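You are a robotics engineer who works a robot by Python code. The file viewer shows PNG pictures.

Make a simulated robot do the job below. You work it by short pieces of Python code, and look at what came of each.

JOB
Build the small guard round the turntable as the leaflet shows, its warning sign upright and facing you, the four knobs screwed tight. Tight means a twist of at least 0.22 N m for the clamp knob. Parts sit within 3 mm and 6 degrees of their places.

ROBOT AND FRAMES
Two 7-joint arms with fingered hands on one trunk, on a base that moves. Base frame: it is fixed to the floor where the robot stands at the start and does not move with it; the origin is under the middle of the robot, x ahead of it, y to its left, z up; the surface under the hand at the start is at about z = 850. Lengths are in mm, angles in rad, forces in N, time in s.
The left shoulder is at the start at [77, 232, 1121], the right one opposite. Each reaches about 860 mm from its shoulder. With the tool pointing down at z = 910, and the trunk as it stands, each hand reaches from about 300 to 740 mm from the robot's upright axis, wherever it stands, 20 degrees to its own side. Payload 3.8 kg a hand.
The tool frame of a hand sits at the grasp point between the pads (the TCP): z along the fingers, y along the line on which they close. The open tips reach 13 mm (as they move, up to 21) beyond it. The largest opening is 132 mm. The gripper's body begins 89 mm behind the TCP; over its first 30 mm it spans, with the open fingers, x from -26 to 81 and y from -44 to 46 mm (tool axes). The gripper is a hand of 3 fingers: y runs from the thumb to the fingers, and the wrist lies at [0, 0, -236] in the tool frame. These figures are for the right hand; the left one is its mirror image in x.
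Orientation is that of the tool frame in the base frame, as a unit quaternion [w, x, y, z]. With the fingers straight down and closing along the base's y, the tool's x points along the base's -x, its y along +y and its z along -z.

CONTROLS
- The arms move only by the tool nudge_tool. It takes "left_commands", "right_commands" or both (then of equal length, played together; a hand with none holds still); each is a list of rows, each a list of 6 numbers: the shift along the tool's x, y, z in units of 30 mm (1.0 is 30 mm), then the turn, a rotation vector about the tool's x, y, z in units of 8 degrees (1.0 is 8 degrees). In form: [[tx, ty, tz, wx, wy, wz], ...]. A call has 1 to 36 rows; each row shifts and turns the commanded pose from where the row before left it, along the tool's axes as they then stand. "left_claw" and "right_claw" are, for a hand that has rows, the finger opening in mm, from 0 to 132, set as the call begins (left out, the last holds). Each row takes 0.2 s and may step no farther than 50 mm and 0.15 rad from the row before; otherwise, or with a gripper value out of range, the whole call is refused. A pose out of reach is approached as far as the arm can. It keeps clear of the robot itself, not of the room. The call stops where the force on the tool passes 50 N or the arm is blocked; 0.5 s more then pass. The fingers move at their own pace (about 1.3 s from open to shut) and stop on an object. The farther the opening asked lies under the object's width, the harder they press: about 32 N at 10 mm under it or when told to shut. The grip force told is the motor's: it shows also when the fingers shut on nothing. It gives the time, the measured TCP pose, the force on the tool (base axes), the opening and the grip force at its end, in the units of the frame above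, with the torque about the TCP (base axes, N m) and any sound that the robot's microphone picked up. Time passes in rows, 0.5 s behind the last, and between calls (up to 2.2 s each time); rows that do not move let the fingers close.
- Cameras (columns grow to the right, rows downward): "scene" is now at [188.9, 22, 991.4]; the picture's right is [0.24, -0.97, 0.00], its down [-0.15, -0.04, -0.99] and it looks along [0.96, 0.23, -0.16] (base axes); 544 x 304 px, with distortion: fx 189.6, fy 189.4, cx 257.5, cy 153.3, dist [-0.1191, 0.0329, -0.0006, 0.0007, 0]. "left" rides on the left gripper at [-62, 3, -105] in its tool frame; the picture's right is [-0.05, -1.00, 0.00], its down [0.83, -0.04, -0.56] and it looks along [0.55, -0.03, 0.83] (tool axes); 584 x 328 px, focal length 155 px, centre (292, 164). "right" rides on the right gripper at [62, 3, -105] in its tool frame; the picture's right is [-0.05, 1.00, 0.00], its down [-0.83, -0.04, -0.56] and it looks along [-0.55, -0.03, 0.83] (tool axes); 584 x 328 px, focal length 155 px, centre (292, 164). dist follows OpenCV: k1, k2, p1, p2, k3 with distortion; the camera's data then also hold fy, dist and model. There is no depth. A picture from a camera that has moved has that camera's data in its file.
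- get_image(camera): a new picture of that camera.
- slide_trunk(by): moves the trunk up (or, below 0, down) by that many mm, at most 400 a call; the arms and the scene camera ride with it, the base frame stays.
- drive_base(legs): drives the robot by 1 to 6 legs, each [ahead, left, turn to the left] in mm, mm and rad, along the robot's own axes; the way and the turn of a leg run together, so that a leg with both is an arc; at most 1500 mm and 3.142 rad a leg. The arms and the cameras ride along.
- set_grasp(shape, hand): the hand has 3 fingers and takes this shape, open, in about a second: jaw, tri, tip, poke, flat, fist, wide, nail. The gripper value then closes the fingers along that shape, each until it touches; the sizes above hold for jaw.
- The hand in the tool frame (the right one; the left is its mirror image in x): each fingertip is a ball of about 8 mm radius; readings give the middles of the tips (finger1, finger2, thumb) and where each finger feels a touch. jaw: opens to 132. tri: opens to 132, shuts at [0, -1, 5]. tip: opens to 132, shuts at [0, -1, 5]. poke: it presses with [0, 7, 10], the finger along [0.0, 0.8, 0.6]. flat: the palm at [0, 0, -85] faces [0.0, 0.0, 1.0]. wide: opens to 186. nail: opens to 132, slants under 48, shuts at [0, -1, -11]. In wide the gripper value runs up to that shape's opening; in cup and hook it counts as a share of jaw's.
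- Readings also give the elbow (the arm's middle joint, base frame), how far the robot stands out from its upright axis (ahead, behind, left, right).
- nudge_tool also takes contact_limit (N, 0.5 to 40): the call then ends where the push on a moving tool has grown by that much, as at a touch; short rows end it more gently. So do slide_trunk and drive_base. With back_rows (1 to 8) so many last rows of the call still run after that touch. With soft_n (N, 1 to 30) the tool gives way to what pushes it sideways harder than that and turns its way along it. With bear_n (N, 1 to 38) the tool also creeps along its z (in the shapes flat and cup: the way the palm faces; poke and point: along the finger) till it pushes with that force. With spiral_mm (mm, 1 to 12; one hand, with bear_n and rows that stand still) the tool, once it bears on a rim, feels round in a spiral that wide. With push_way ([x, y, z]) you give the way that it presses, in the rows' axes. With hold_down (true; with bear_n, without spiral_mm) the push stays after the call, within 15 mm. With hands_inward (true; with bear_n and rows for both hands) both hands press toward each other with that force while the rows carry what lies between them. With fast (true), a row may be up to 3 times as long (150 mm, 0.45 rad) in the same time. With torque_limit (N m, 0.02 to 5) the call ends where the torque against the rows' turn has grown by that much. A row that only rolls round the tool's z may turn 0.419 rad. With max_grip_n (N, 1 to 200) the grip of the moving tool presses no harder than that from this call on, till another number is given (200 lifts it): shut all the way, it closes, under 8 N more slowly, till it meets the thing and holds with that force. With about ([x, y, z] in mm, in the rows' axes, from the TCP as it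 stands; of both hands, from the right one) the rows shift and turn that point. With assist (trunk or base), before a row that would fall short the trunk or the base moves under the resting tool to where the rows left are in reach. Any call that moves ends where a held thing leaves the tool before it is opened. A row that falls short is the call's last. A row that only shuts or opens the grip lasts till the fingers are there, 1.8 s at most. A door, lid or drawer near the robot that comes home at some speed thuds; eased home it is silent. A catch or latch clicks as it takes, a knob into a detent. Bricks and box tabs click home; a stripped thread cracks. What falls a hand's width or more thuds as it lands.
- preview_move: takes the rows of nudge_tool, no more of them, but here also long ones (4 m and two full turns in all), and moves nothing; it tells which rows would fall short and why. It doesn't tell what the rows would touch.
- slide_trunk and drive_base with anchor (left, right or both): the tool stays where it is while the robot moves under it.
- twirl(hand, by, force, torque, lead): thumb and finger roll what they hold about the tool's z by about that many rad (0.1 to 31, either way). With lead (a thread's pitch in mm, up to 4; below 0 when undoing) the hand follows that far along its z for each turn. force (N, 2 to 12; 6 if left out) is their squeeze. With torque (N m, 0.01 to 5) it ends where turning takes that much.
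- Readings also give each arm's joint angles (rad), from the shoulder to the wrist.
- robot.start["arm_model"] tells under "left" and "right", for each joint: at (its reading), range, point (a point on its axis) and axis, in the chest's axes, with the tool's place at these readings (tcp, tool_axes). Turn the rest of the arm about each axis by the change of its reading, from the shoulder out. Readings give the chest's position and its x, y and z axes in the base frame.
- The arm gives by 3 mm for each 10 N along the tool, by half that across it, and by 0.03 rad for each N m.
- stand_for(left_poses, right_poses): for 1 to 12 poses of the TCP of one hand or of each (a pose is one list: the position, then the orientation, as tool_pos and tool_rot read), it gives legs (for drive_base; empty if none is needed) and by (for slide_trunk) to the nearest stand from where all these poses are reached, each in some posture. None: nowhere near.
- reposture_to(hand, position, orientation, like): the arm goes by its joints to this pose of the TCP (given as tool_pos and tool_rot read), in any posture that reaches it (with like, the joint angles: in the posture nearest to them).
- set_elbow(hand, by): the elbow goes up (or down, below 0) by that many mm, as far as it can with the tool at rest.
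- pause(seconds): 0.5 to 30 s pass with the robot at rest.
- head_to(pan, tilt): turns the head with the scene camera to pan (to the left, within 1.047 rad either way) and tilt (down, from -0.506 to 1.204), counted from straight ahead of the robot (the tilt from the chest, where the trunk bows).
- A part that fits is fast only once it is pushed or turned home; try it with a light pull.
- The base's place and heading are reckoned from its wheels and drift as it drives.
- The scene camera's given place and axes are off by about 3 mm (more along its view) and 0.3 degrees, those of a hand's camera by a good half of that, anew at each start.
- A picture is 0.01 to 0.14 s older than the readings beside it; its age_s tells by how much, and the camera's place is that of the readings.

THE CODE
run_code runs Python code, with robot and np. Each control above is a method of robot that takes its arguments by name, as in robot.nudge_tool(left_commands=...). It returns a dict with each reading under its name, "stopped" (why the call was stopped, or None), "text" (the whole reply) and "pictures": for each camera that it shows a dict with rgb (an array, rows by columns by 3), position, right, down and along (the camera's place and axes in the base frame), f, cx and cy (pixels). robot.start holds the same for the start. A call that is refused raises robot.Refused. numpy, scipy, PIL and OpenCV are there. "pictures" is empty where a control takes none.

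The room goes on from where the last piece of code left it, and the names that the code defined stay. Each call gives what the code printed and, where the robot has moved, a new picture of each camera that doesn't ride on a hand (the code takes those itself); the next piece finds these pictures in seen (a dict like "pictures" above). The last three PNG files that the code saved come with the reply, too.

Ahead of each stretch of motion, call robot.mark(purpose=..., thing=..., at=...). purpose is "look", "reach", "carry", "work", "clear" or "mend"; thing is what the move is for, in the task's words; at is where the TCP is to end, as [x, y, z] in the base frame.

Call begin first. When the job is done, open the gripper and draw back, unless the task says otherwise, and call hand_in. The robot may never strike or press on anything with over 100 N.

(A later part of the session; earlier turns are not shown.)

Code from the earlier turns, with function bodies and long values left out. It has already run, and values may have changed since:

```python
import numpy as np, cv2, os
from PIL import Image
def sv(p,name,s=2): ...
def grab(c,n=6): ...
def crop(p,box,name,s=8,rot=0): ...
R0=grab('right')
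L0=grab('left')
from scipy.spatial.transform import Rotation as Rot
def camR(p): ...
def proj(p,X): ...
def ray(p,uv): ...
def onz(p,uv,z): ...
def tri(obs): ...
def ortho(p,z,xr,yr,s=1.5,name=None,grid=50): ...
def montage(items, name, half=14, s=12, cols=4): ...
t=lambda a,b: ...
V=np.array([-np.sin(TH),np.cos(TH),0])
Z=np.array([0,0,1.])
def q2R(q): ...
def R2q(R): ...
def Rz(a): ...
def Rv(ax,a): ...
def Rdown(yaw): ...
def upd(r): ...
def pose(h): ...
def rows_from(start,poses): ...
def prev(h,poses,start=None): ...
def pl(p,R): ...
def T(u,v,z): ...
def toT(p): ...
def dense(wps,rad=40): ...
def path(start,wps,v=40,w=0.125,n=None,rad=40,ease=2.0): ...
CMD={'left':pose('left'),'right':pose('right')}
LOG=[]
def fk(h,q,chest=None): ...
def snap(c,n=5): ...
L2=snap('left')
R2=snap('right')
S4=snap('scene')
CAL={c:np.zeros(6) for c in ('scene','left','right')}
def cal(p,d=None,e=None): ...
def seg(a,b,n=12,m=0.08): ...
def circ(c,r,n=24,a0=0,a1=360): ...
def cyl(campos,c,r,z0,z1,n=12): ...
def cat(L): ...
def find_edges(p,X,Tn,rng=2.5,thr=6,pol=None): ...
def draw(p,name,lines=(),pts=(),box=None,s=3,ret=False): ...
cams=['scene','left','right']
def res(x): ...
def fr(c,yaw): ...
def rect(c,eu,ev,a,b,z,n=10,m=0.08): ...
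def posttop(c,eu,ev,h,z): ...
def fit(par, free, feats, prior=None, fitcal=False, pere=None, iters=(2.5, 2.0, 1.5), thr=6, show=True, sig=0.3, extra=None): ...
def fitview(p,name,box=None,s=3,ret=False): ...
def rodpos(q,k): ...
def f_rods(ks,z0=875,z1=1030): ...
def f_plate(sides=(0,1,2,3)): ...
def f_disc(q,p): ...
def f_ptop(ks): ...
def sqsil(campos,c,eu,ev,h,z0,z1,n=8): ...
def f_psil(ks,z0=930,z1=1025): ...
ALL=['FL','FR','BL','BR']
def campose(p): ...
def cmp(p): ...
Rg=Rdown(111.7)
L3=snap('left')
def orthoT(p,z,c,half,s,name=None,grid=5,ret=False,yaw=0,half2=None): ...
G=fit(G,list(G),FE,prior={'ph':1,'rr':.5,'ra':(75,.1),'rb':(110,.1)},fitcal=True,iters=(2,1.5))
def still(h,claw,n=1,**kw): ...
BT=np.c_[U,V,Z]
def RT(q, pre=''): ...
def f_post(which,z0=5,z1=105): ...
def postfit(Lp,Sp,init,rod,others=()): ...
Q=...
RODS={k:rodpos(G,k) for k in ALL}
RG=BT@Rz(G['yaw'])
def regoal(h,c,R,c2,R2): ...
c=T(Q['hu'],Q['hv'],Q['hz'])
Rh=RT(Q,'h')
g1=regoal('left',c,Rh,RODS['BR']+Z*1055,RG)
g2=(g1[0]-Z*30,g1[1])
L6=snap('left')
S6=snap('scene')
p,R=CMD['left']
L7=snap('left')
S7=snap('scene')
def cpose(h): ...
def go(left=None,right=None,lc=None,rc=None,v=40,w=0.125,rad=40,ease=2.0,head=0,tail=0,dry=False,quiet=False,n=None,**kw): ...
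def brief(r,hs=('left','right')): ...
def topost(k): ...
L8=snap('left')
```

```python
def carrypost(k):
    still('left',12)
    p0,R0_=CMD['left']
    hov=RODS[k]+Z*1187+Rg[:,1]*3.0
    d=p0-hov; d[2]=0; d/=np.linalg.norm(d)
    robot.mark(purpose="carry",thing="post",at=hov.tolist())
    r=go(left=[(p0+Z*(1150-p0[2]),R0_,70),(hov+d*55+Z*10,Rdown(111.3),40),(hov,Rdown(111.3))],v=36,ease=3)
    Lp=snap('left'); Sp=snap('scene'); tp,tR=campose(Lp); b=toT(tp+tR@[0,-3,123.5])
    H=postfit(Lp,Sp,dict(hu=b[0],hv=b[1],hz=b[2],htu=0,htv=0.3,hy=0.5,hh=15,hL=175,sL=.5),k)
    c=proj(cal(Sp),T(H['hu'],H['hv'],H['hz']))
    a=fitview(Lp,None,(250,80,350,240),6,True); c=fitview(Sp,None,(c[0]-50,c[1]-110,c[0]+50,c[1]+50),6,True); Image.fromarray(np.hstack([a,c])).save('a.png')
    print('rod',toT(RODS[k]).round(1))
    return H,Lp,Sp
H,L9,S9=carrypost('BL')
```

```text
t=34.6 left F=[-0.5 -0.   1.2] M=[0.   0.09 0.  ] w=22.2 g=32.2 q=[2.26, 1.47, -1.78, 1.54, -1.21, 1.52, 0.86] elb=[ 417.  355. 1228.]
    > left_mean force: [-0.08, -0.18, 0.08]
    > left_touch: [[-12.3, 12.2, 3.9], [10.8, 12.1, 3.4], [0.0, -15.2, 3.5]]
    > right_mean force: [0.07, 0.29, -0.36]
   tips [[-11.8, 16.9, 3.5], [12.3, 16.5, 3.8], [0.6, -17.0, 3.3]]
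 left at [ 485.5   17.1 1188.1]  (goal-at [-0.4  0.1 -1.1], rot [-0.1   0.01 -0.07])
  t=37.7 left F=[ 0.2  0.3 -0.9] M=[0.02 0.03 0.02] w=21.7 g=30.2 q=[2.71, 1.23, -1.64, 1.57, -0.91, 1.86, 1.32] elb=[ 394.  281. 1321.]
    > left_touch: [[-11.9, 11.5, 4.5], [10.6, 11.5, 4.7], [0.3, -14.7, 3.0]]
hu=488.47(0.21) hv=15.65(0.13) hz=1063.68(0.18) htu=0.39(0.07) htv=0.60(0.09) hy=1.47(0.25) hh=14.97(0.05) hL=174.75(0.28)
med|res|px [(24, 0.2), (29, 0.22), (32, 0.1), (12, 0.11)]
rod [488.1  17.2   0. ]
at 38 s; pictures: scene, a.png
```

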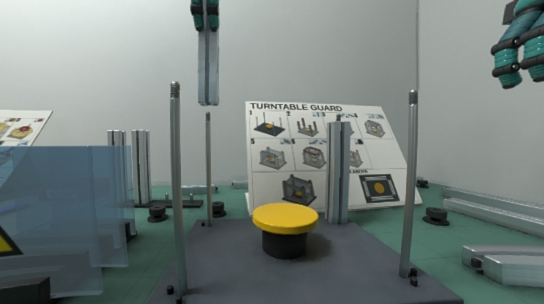

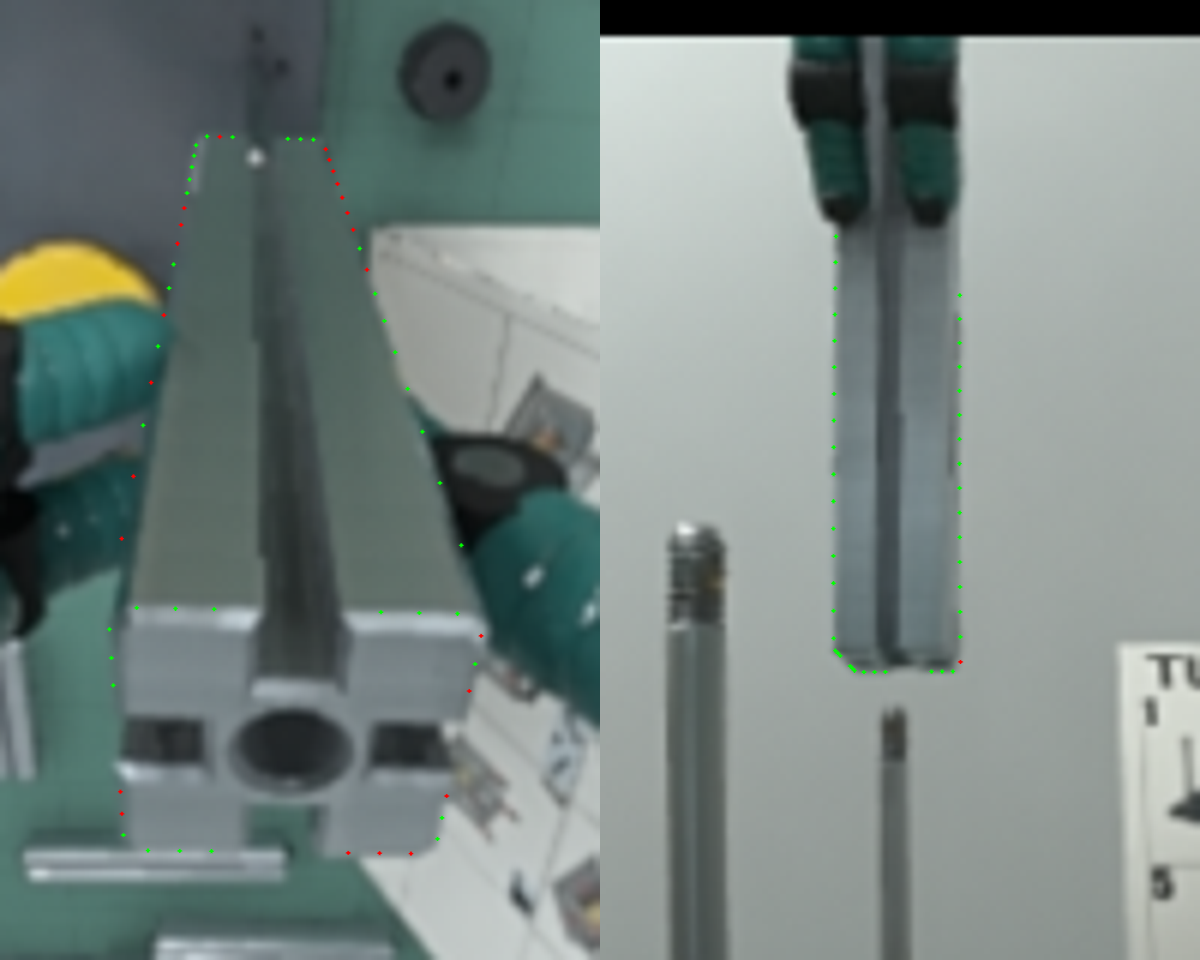

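```python
def insertpost(H,k):
    c=T(H['hu'],H['hv'],H['hz']); Rh=RT(H,'h')
    g1=regoal('left',c,Rh,RODS[k]+Z*1056,RG); g2=(g1[0]-Z*(1056-858),g1[1])
    robot.mark(purpose="carry",thing="post",at=(g1[0]-Z*194).tolist())
    p0=CMD['left'][0]
    a=path(CMD['left'],[g1],v=3,ease=.5,n=3); b=path(g1,[g2],n=33,ease=1)
    r=run('left',a+b,contact_limit=8)
    print('post foot z ~',H['hz']-(p0[2]-CMD['left'][0][2]))
    return r
def run(h,ps,claw=None,quiet=False,**kw):
    args={h+'_commands':rows_from(CMD[h],ps)}
    if claw is not None: args[h+'_claw']=float(claw)
    r=upd(robot.nudge_tool(**args,**kw)); LOG.append(r['text'])
    a,Ra=cpose(h); Rc=ps[-1][1]
    if np.degrees(Rot.from_matrix(Ra@Rc.T).magnitude())>0.8: Rc=Ra
    print(' %s at %s  (goal-at %s, rot %s)'%(h,toT(a).round(1),toT(ps[-1][0]-a).round(1),toT(np.degrees(Rot.from_matrix(ps[-1][1]@Ra.T).as_rotvec())).round(2)))
    CMD[h]=(a,Rc); brief(r,(h,)); return r
r=insertpost(H,'BL')
```

```text
left at [485.5  16.9 985.6]  (goal-at [-1.2  0.5 -3.2], rot [ 0.08  0.13 -0.46])
  t=47.1 left F=[-1.3  0.1  0.6] M=[ 0.    0.01 -0.01] w=20.5 g=28.2 q=[2.43, 1.32, -1.77, 2.0, -1.16, 1.41, 1.45] elb=[ 423.  303. 1260.]
    > left_touch: [[-12.2, 10.0, 3.8], [10.9, 11.7, 4.3], [0.1, -15.1, 3.4]]
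    > stopped in row 36 (left hand): the force on the tool changed by as much as was asked; the commanded pose now lies on the row's line, as far along as the tool got
post foot z ~ 861.1550157763309
at 47 s; pictures: scene
```

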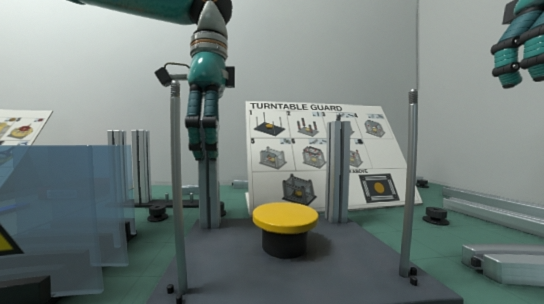

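```python
def topost(k,zt=1120):
    tgt=T(G['pu%d'%k],G['pv%d'%k],983)+Rg[:,1]*2.5
    p,R=CMD['left']
    wp=[(p+Z*(zt-p[2]),R,45),(tgt+Z*(zt-983),Rg,45),(tgt+Z*75,Rg)]
    assert go(left=wp+[(tgt,Rg)],dry=True)
    robot.mark(purpose="reach",thing="next post",at=tgt.tolist())
    r=go(left=wp,lc=66,head=1)
    r=go(left=[(tgt,Rg)],v=30)
    assert not r['stopped'] and np.linalg.norm(CMD['left'][0]-tgt)<2.5
    return tgt
def carrypost(k):
    p0,R0_=CMD['left']
    hov=RODS[k]+Z*1187+Rg[:,1]*3.0+V*1
    d=p0-hov; d[2]=0; d/=np.linalg.norm(d)
    wp=[(p0+Z*(1203-p0[2]),R0_,70),(hov+d*55+Z*16,Rdown(111.0),40),(hov,Rdown(111.0))]
    assert go(left=wp,dry=True)
    still('left',12)
    robot.mark(purpose="carry",thing="post",at=hov.tolist())
    r=go(left=wp,v=38,ease=3)
    Lp=snap('left'); Sp=snap('scene'); tp,tR=campose(Lp); b=toT(tp+tR@[0,-3,123.5])
    H=postfit(Lp,Sp,dict(hu=b[0],hv=b[1],hz=b[2],htu=0,htv=0.3,hy=0.5,hh=15,hL=175,sL=.5),k)
    c=proj(cal(Sp),T(H['hu'],H['hv'],H['hz']))
    a=fitview(Lp,None,(250,80,350,240),6,True); c=fitview(Sp,None,(c[0]-50,c[1]-90,c[0]+50,c[1]+70),6,True); Image.fromarray(np.hstack([a,c])).save('a.png')
    print('rod',toT(RODS[k]).round(1))
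    return H,Lp,Sp
topost(2)
H,L10,S10=carrypost('FR')
```

```text
14 rows: every row is in reach
 left at [ 628.7  208.9 1058.7]  (goal-at [ 1.1 -1.  -0.7], rot [-0.06  0.05 -0.31])
  t=51.4 left F=[-1.1  0.1  0.6] M=[-0.01 -0.01 -0.02] w=65.6 g=0.1 q=[2.39, 1.58, -1.74, 1.45, -1.22, 1.73, 0.73] elb=[ 389.  377. 1239.]
 left at [629.4 208.4 982.7]  (goal-at [ 0.4 -0.4  0.3], rot [-0.02 -0.04 -0.34])
  t=52.7 left F=[-0.4  0.5 -0.5] M=[-0.03  0.03 -0.02] w=65.6 g=0.1 q=[2.3, 1.6, -1.83, 1.56, -1.23, 1.53, 0.75] elb=[ 391.  386. 1225.]
20 rows: every row is in reach
  t=54.0 left F=[ 0.1 -0.  -0.5] M=[-0.02  0.04 -0.03] w=22.0 g=31.7 q=[2.3, 1.6, -1.83, 1.56, -1.23, 1.53, 0.75] elb=[ 390.  389. 1222.]
    > left_mean force: [0.0, -0.08, -0.08]
    > left_touch: [[-11.1, 12.2, 4.3], [12.4, 12.3, 4.0], [0.0, -14.2, 2.0]]
    > right_mean force: [0.22, -0.01, -0.05]
   tips [[-11.6, 16.7, 3.7], [12.4, 16.4, 4.2], [-0.1, -16.7, 3.2]]
 left at [ 338.7 -204.6 1187.6]  (goal-at [-2.3  1.9 -0.6], rot [-0.02  0.21 -0.03])
  t=58.8 left F=[ 0.7 -0.8 -1.3] M=[ 0.01  0.02 -0.01] w=21.8 g=31.0 q=[2.8, 0.6, -1.57, 1.31, -0.75, 1.71, 1.68] elb=[ 350.   87. 1358.]
    > left_touch: [[-10.7, 10.9, 3.3], [11.5, 10.6, 3.3], [-0.5, -15.5, 3.4]]
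hu=342.59(0.17) hv=-204.60(0.21) hz=1064.32(0.12) htu=0.04(0.06) htv=0.16(0.11) hy=-0.72(0.28) hh=15.02(0.05) hL=175.50(0.25)
med|res|px [(31, 0.2), (27, 0.18), (21, 0.85), (12, 0.2)]
rod [ 339.3 -203.7    0. ]
at 59 s; pictures: scene, a.png
```

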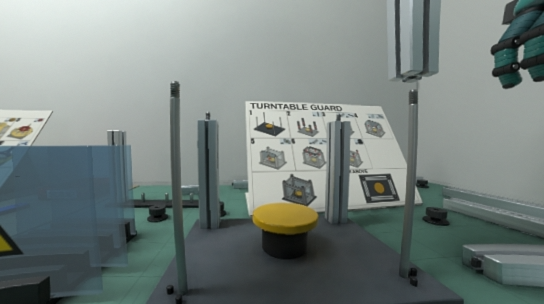

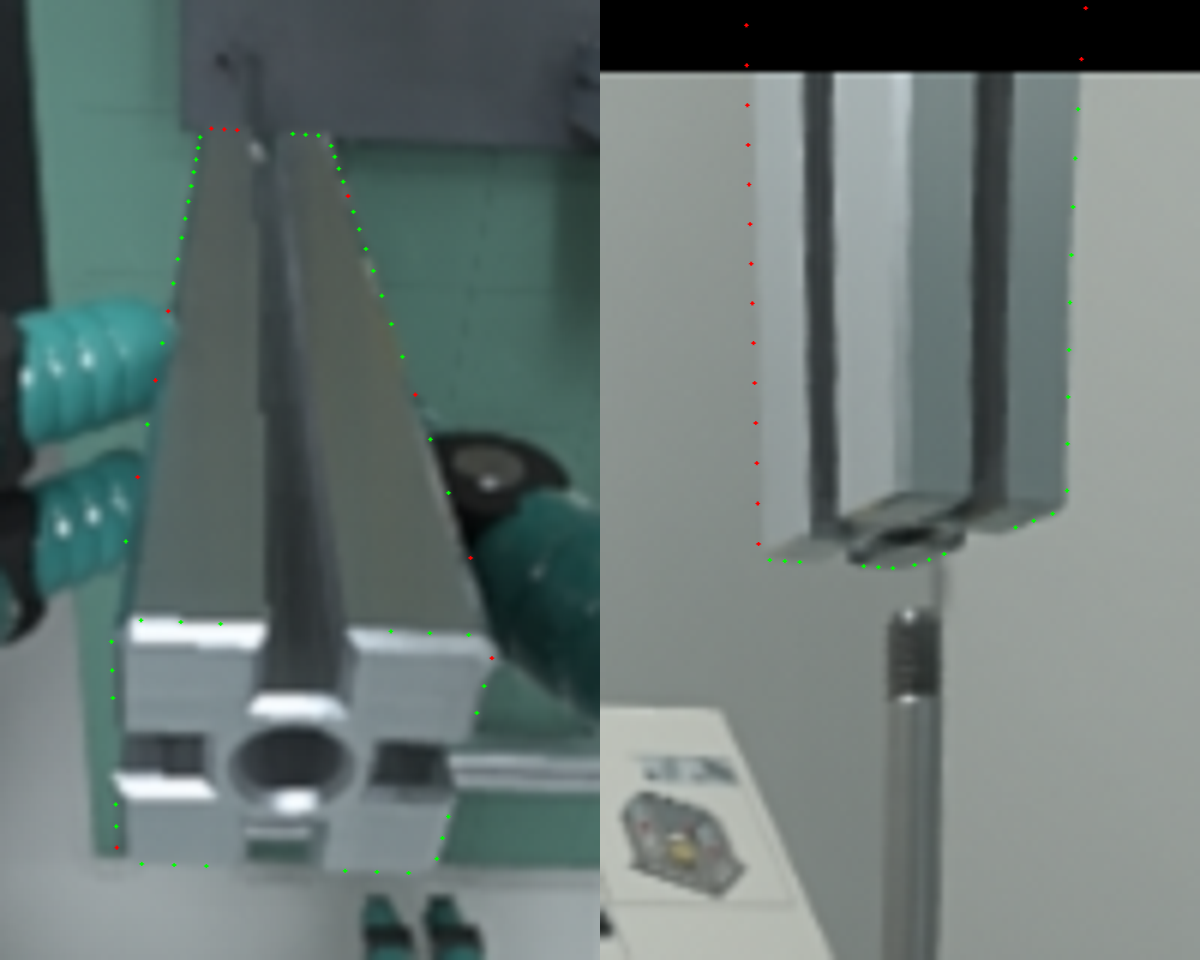

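```python
def sqsil(campos,c,eu,ev,h,z0,z1,n=8,ch=1.0):
    h=h+0.3
    k=[c+eu*i*(h-a)+ev*j*(h-b) for i,j in((-1,-1),(-1,1),(1,1),(1,-1)) for a,b in((0,ch),(ch,0))]; d=c-campos; a0=np.arctan2(d[1],d[0])
    an=[(np.arctan2((x-campos)[1],(x-campos)[0])-a0+np.pi)%(2*np.pi)-np.pi for x in k]
    return [seg(k[i]+Z*z0,k[i]+Z*z1,n,0) for i in (int(np.argmin(an)),int(np.argmax(an)))]
H=postfit(L10,S10,dict({k:H[k] for k in ('hu','hv','hz','htu','htv','hy','hh')},hL=175,sL=.5),'FR')
q=fit(G,['u','v'],[(S10,f_rods(ALL[:2])),(S10,f_disc)],iters=(1.5,1.5))
assert abs(H['hu']-342.6)<1.5 and abs(H['hv']+204.6)<1.5
r=insertpost(H,'FR')
```

```text
hu=342.81(0.18) hv=-205.43(0.21) hz=1064.53(0.12) htu=-0.02(0.06) htv=0.42(0.09) hy=-0.61(0.30) hh=14.98(0.04) hL=175.26(0.24)
med|res|px [(30, 0.26), (27, 0.16), (21, 0.25), (12, 0.1)]
u=413.75(0.08) v=-93.25(0.05)
med|res|px [(39, 0.11), (28, 0.17)]
 left at [ 335.1 -203.   985.1]  (goal-at [ 0.1 -0.8 -4. ], rot [-0.11  0.34 -0.14])
  t=68.3 left F=[ 0.1 -0.4  0.8] M=[-0.03 -0.02  0.02] w=21.3 g=29.9 q=[2.54, 0.6, -1.66, 1.74, -1.01, 1.29, 1.92] elb=[ 404.   78. 1291.]
    > left_touch: [[-11.0, 10.4, 3.6], [12.4, 11.1, 4.2], [0.0, -14.2, 2.7]]
    > stopped in row 36 (left hand): the force on the tool changed by as much as was asked; the commanded pose now lies on the row's line, as far along as the tool got
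post foot z ~ 862.0037961470728
at 68 s; pictures: scene
```

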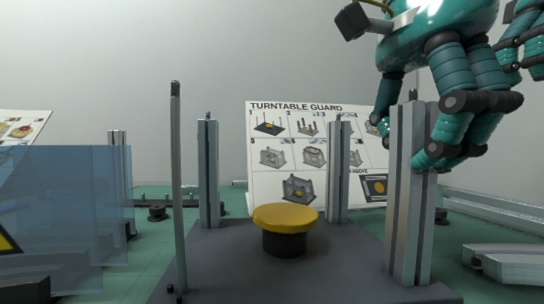

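```python
topost(1)
H,L11,S11=carrypost('FL')
```

```text
22 rows: every row is in reach
 left at [ 627.7  269.5 1057.7]  (goal-at [ 2.  -1.5  0.3], rot [-0.19  0.09 -0.29])
  t=73.9 left F=[ 0.7 -0.4  0.6] M=[0.   0.   0.04] w=66.2 g=0.0 q=[2.35, 1.68, -1.69, 1.42, -1.26, 1.77, 0.6] elb=[ 373.  408. 1228.]
 left at [629.7 268.  982.4]  (goal-at [-0.   0.1  0.6], rot [-0.26  0.15 -0.29])
  t=75.2 left F=[ 1.3 -0.6  0. ] M=[-0.02  0.01  0.01] w=66.2 g=0.1 q=[2.2, 1.71, -1.72, 1.53, -1.27, 1.58, 0.63] elb=[ 370.  414. 1208.]
17 rows: every row is in reach
  t=76.7 left F=[-1.   0.5 -0.7] M=[0.01 0.05 0.02] w=21.4 g=30.4 q=[2.2, 1.71, -1.72, 1.53, -1.27, 1.58, 0.63] elb=[ 371.  414. 1208.]
    > left_mean force: [0.14, 0.12, 0.11]
    > left_touch: [[-11.2, 10.1, 3.8], [11.8, 11.4, 4.8], [0.6, -15.1, 2.7]]
    > right_mean force: [0.06, 0.23, 0.09]
   tips [[-12.1, 15.5, 4.2], [11.6, 16.6, 3.5], [0.0, -17.1, 2.9]]
 left at [ 335.5   17.  1186.2]  (goal-at [-0.4  0.3  0.8], rot [ 0.01  0.07 -0.4 ])
  t=81.0 left F=[-0.1 -0.4 -1.4] M=[-0.01 -0.03 -0.01] w=20.5 g=27.0 q=[2.78, 1.27, -1.41, 1.97, -0.69, 1.81, 1.78] elb=[ 375.  295. 1331.]
    > left_touch: [[-11.4, 10.9, 5.2], [11.6, 10.7, 4.4], [0.1, -15.2, 4.0]]
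hu=339.01(0.19) hv=16.49(0.17) hz=1064.61(0.16) htu=0.27(0.07) htv=1.09(0.12) hy=0.94(0.29) hh=14.33(0.06) hL=175.45(0.28)
med|res|px [(30, 0.26), (24, 0.29), (13, 0.25), (12, 0.75)]
rod [338.1  16.3   0. ]
at 81 s; pictures: scene, a.png
```

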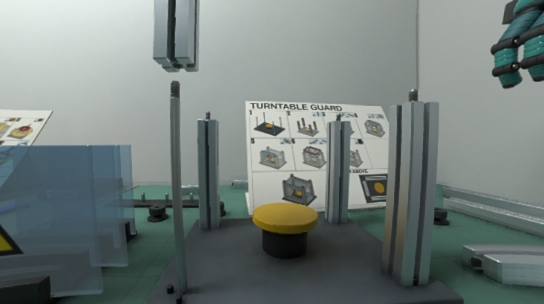

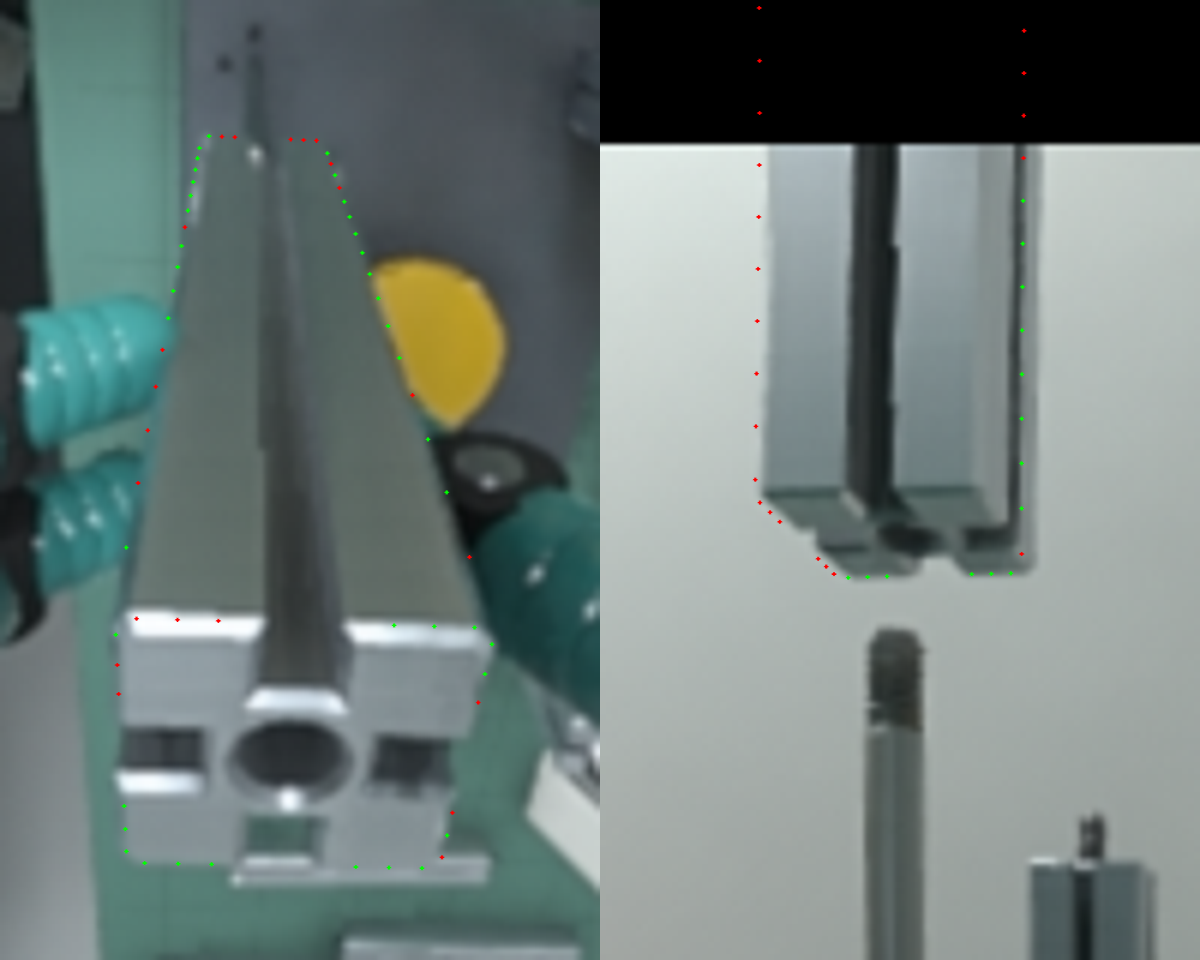

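```python
H=postfit(L11,S11,dict(hu=339.2,hv=14.7,hz=1064.3,htu=0.2,htv=1.1,hy=0.6,hh=15,hL=175,sL=.5),'FL')
c=proj(cal(S11),T(H['hu'],H['hv'],H['hz']))
a=fitview(L11,None,(250,80,350,240),6,True); c=fitview(S11,None,(c[0]-50,c[1]-90,c[0]+50,c[1]+70),6,True); Image.fromarray(np.hstack([a,c])).save('a.png')
q=fit(G,['u','v'],[(S11,f_rods(ALL[:1])),(S11,f_disc)],iters=(1.5,1.5))
```

```text
hu=338.93(0.15) hv=14.52(0.10) hz=1064.53(0.12) htu=0.36(0.06) htv=1.33(0.09) hy=-0.07(0.26) hh=14.67(0.05) hL=174.29(0.25)
med|res|px [(32, 0.26), (24, 0.26), (16, 0.16), (12, 0.1)]
u=413.90(0.23) v=-93.22(0.10)
med|res|px [(16, 0.11), (28, 0.19)]
at 81 s; pictures: a.png
```

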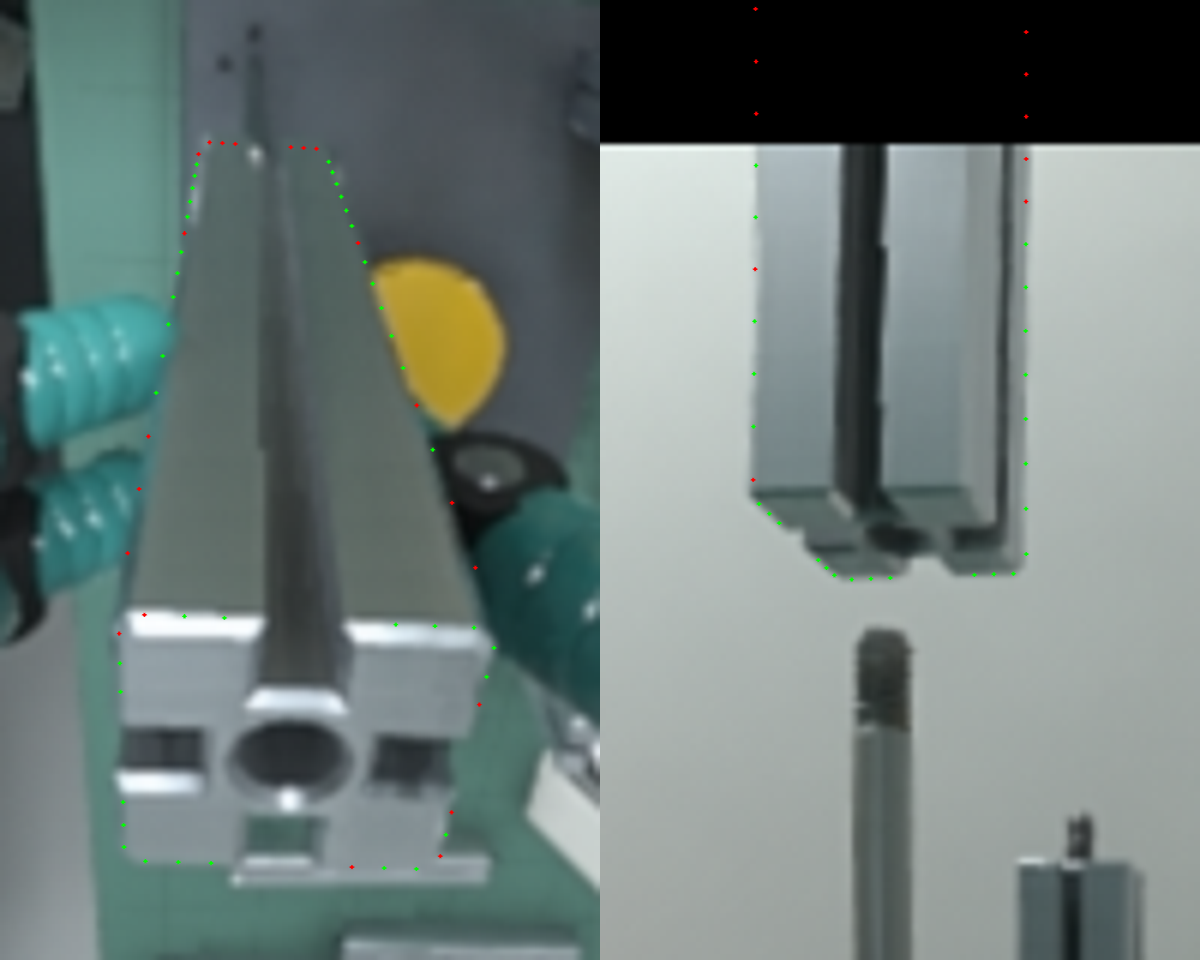

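```python
H['htv']=0.9
r=insertpost(H,'FL')
L12=snap('left'); S12=snap('scene'); sv(L12,'a.png',2); sv(S12,'b.png',3)
```

```text
left at [335.7  17.2 986.5]  (goal-at [-1.8 -0.4 -6.8], rot [-0.05  0.2  -0.04])
  t=90.5 left F=[-3.3  0.7  0.9] M=[-0.01  0.05 -0.01] w=19.9 g=25.6 q=[2.42, 1.28, -1.51, 2.44, -1.09, 1.4, 1.98] elb=[ 424.  295. 1266.]
    > left_touch: [[-10.7, 10.9, 5.4], [11.5, 10.5, 4.7], [-0.4, -15.3, 2.5]]
    > stopped in row 36 (left hand): the force on the tool changed by as much as was asked; the commanded pose now lies on the row's line, as far along as the tool got
post foot z ~ 864.8436669156803
at 90 s; pictures: scene, a.png, b.png
```

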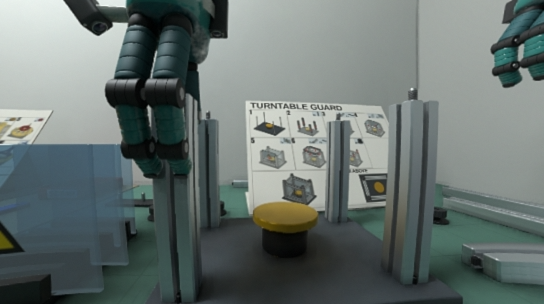

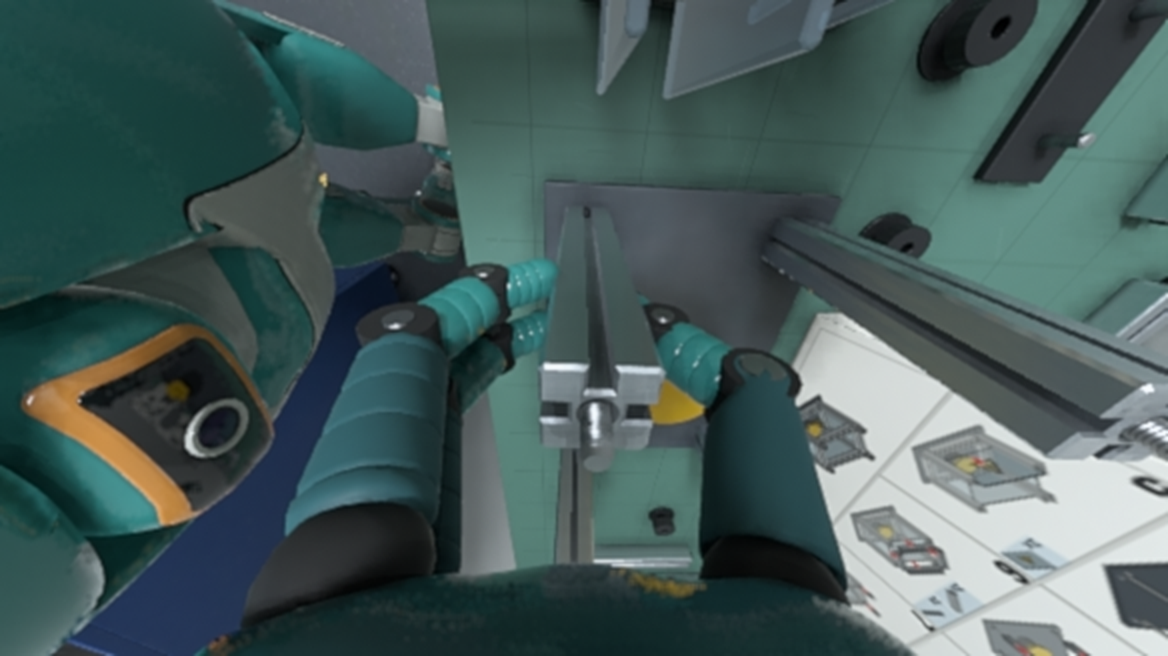

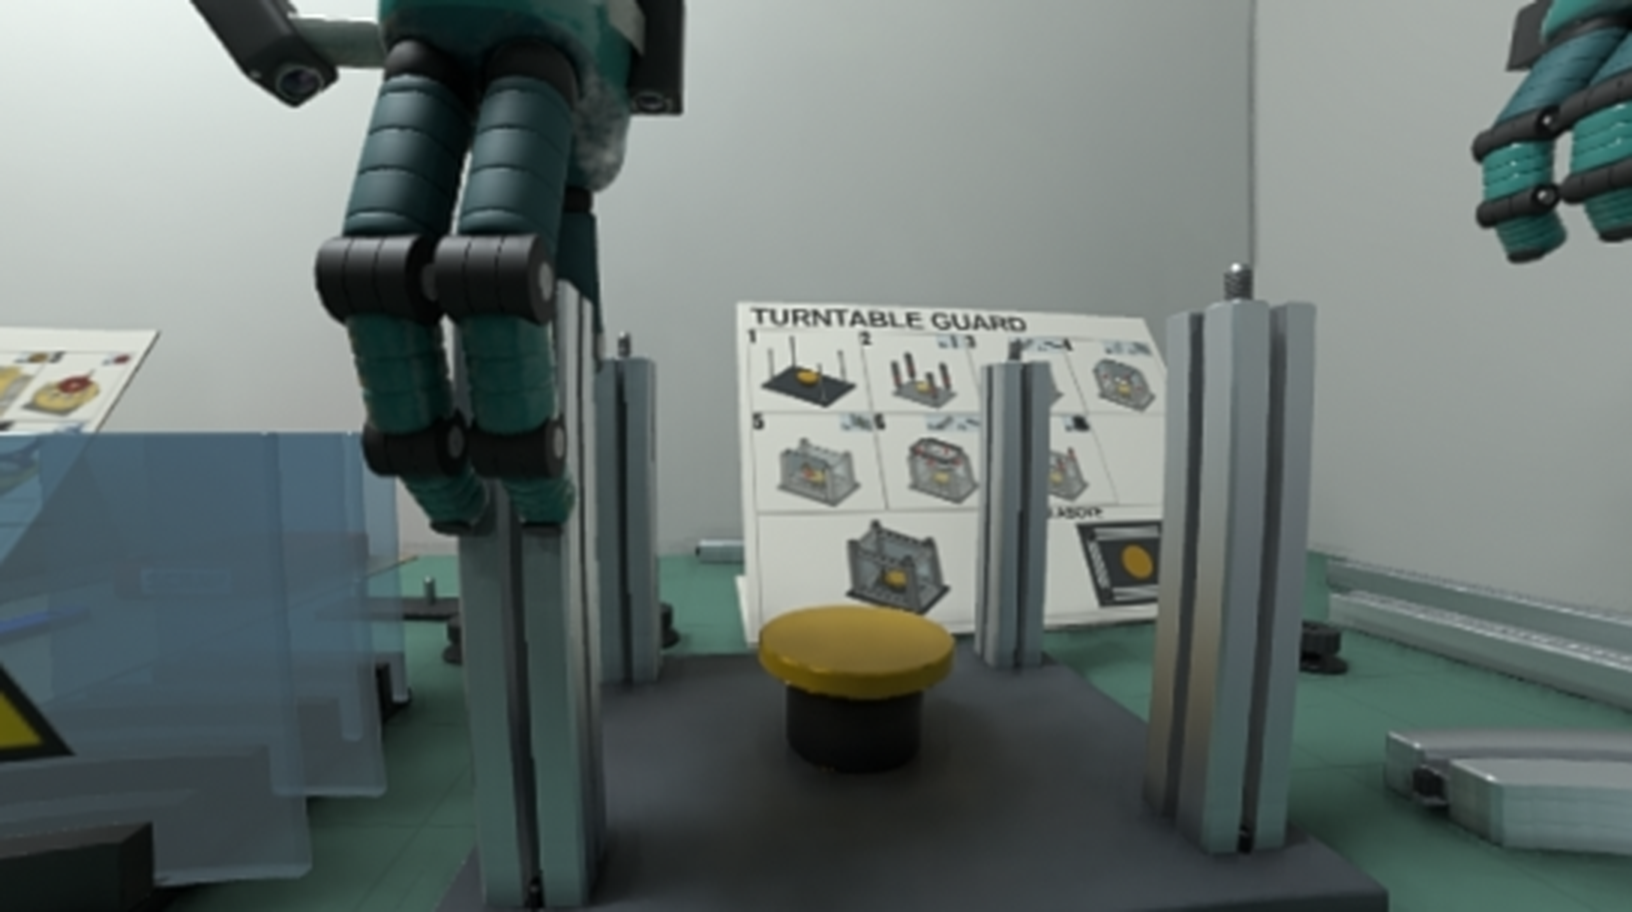

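```python
def intool(Sp,Lp):
    tp,tR=campose(Lp); p=cal(Sp); q=dict(p); q['position']=tR.T@(p['position']-tp)
    for k in ('right','down','along'): q[k]=tR.T@p[k]
    return q
a=intool(S12,L12); b=intool(S4,L2); c=intool(S7,L7)
ls=[]
for x in (-81,-62,-26,0,26,40): ls.append([[x,0,-80],[x,0,-240]])
for z in (-89,-119,-138,-170): ls.append(([[-81,0,z],[40,0,z]],(0,255,0)))
i1=draw(a,None,ls,box=(50,0,250,80),s=7,ret=True); i2=draw(b,None,ls,box=(140,0,240,80),s=7,ret=True); i3=draw(c,None,ls,box=(280,10,380,90),s=7,ret=True)
Image.fromarray(np.vstack([i1,np.hstack([i2,i3])])).save('a.png')
orthoT(R2,880,(560,-520),320,2,'b.png',grid=50,half2=260)
orthoT(L2,880,(700,0),200,2.5,'c.png',grid=50,half2=260)
```

```text
at 90 s; pictures: a.png, b.png, c.png
```

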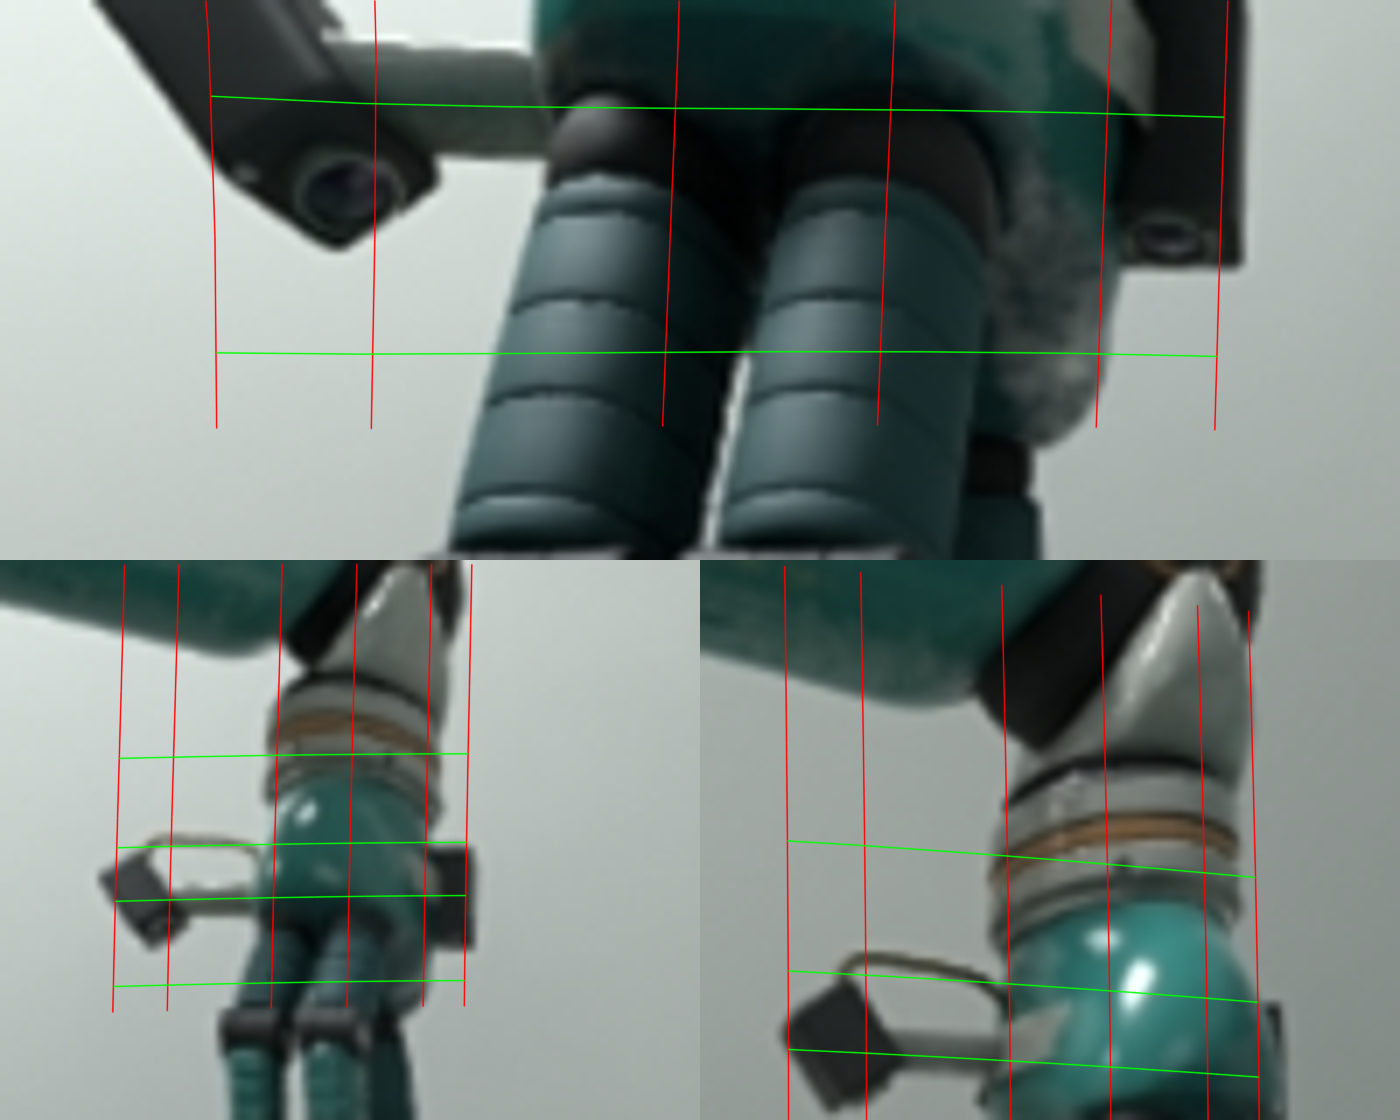

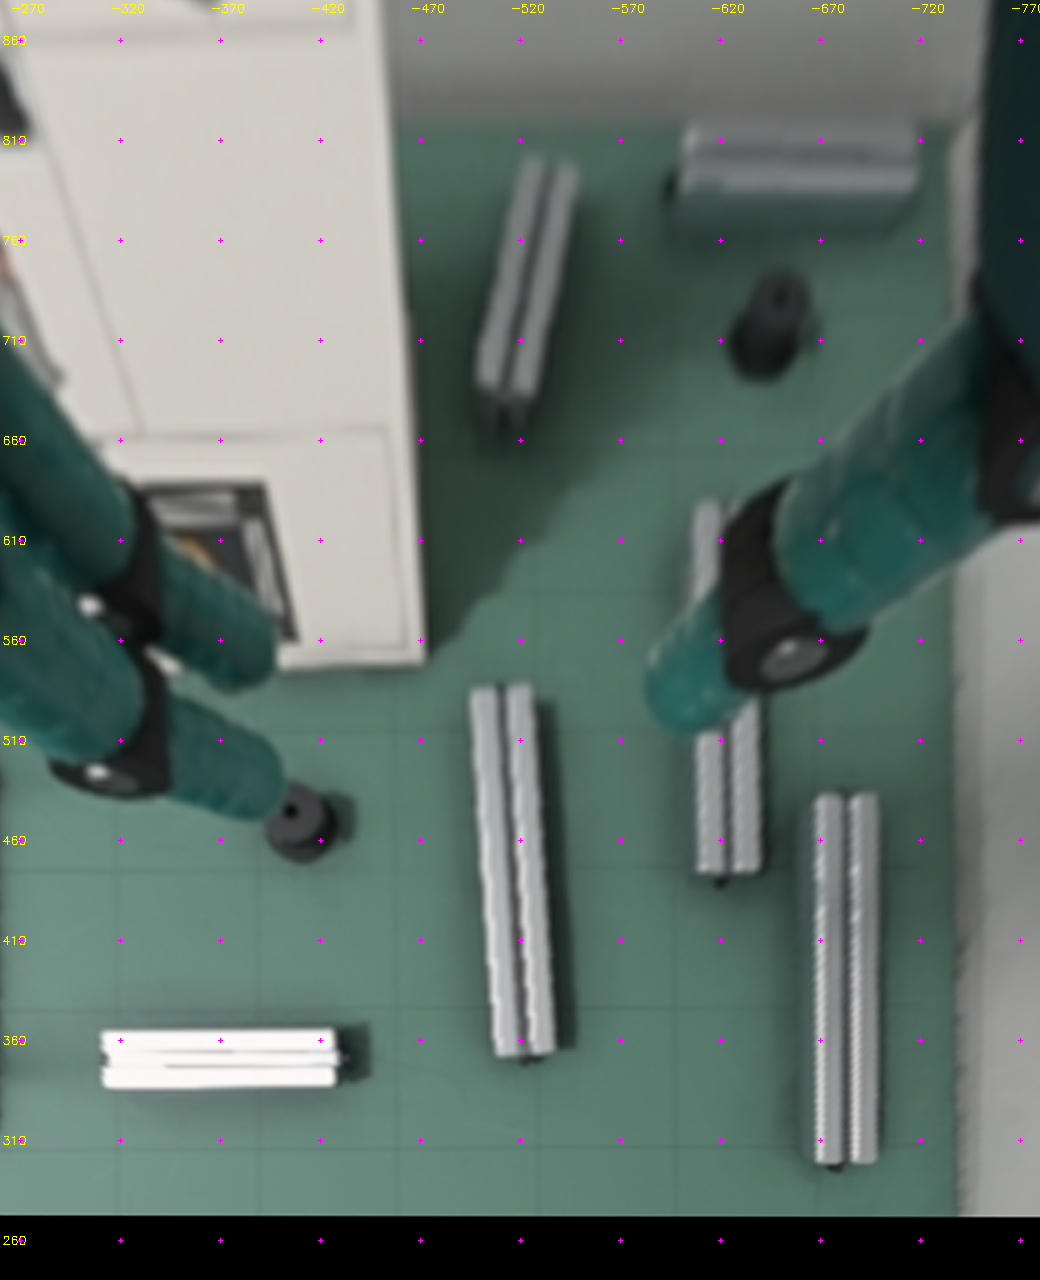

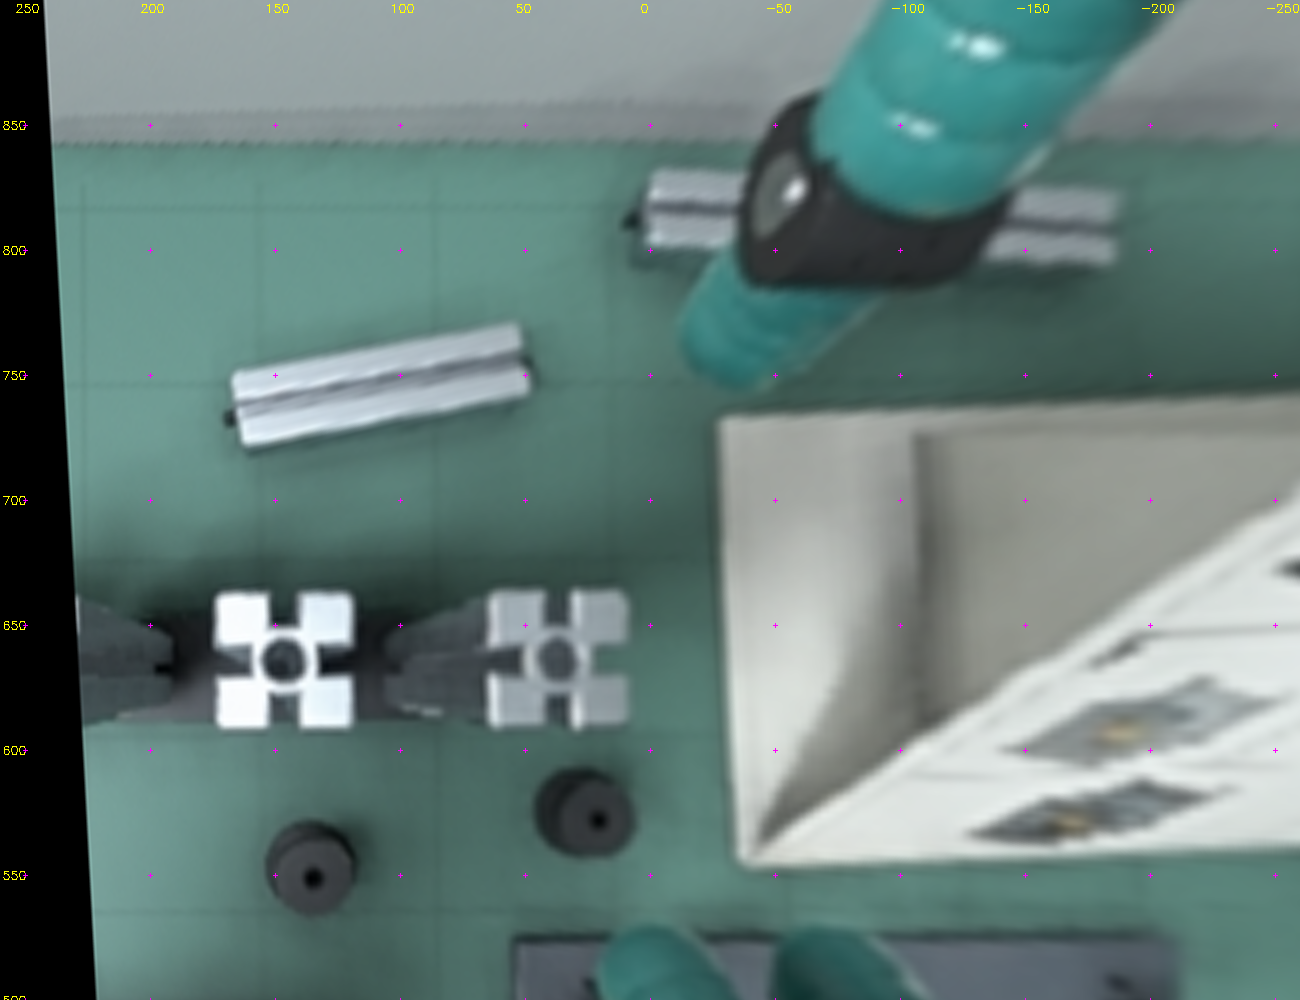

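```python
def f_railtop(n,ends=(1,-1),tr=(-1,1),N=12):
    def f(q,p):
        c,e1,e2=fr((q[n+'u'],q[n+'v']),q[n+'y']); L=q['LL' if n[0]=='L' else 'LS']/2; w=q['rw']; z=q['rz']; out=[]
        for s_ in (1,-1): out.append(seg(c+e1*L*tr[0]+e2*w*s_+Z*z,c+e1*L*tr[1]+e2*w*s_+Z*z,N,0.05))
        for e in ends:
            for s_ in (1,-1): out.append(seg(c+e1*L*e+e2*6.5*s_+Z*z,c+e1*L*e+e2*12*s_+Z*z,3,0))
        return cat(out)
    return f
RL=dict(LL=185,LS=117,rw=14.7,rz=880,L1u=445,L1v=-516,L1y=3.8,L2u=537,L2v=-623,L2y=0.5,L3u=391,L3v=-683,L3y=0,L4u=813,L4v=-93,L4y=92.5,
 S1u=351,S1v=-369.5,S1y=90,S2u=747,S2v=107,S2y=100,S3u=743,S3v=-523,S3y=-11,S4u=802,S4v=-659,S4y=90)
FR_=[(R2,f_railtop('L1')),(R0,f_railtop('L1')),(R2,f_railtop('L3')),(R0,f_railtop('L2')),(R2,f_railtop('L2',(-1,),(-1,-.3),5)),(R2,f_railtop('S1')),(R0,f_railtop('S1')),(L0,f_railtop('S1')),(L2,f_railtop('S2')),(L3,f_railtop('S2')),(R2,f_railtop('S3')),(R2,f_railtop('S4')),(R0,f_railtop('S4')),(L2,f_railtop('L4',(1,),(.65,1),4)),(L2,f_railtop('L4',(-1,),(-1,-.6),4))]
RL=fit(RL,list(RL),FR_,iters=(2.5,2,1.5),prior={k:20 for k in RL})
fitview(R2,'a.png',(150,10,420,240),5); crop(S12,(440,220,544,304),'b.png',10); fitview(L3,'c.png',(340,35,430,160),8)
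```

```text
LL=188.55(0.28) LS=119.41(0.19) rw=15.41(0.06) rz=872.47(0.19) L1u=446.47(0.21) L1v=-517.02(0.15) L1y=4.00(0.15) L2u=540.31(0.32) L2v=-626.07(0.35) L2y=0.98(0.30) L3u=391.27(0.17) L3v=-687.90(0.18) L3y=-0.03(0.15) L4u=815.95(0.52) L4v=-95.63(0.50) L4y=95.44(0.36) S1u=350.15(0.12) S1v=-366.74(0.16) S1y=90.50(0.19) S2u=749.91(0.15) S2v=106.84(0.11) S2y=100.04(0.17) S3u=751.48(0.48) S3v=-524.66(0.24) S3y=-11.87(0.39) S4u=808.56(0.55) S4v=-663.54(0.41) S4y=90.59(0.74)
med|res|px [(36, 0.16), (36, 0.22), (36, 0.11), (36, 0.19), (16, 0.15), (36, 0.34), (36, 0.11), (36, 0.2), (36, 0.27), (36, 0.13), (36, 0.07), (36, 0.26), (34, 0.36), (10, 0.48), (8, 0.61)]
at 90 s; pictures: a.png, b.png, c.png
```

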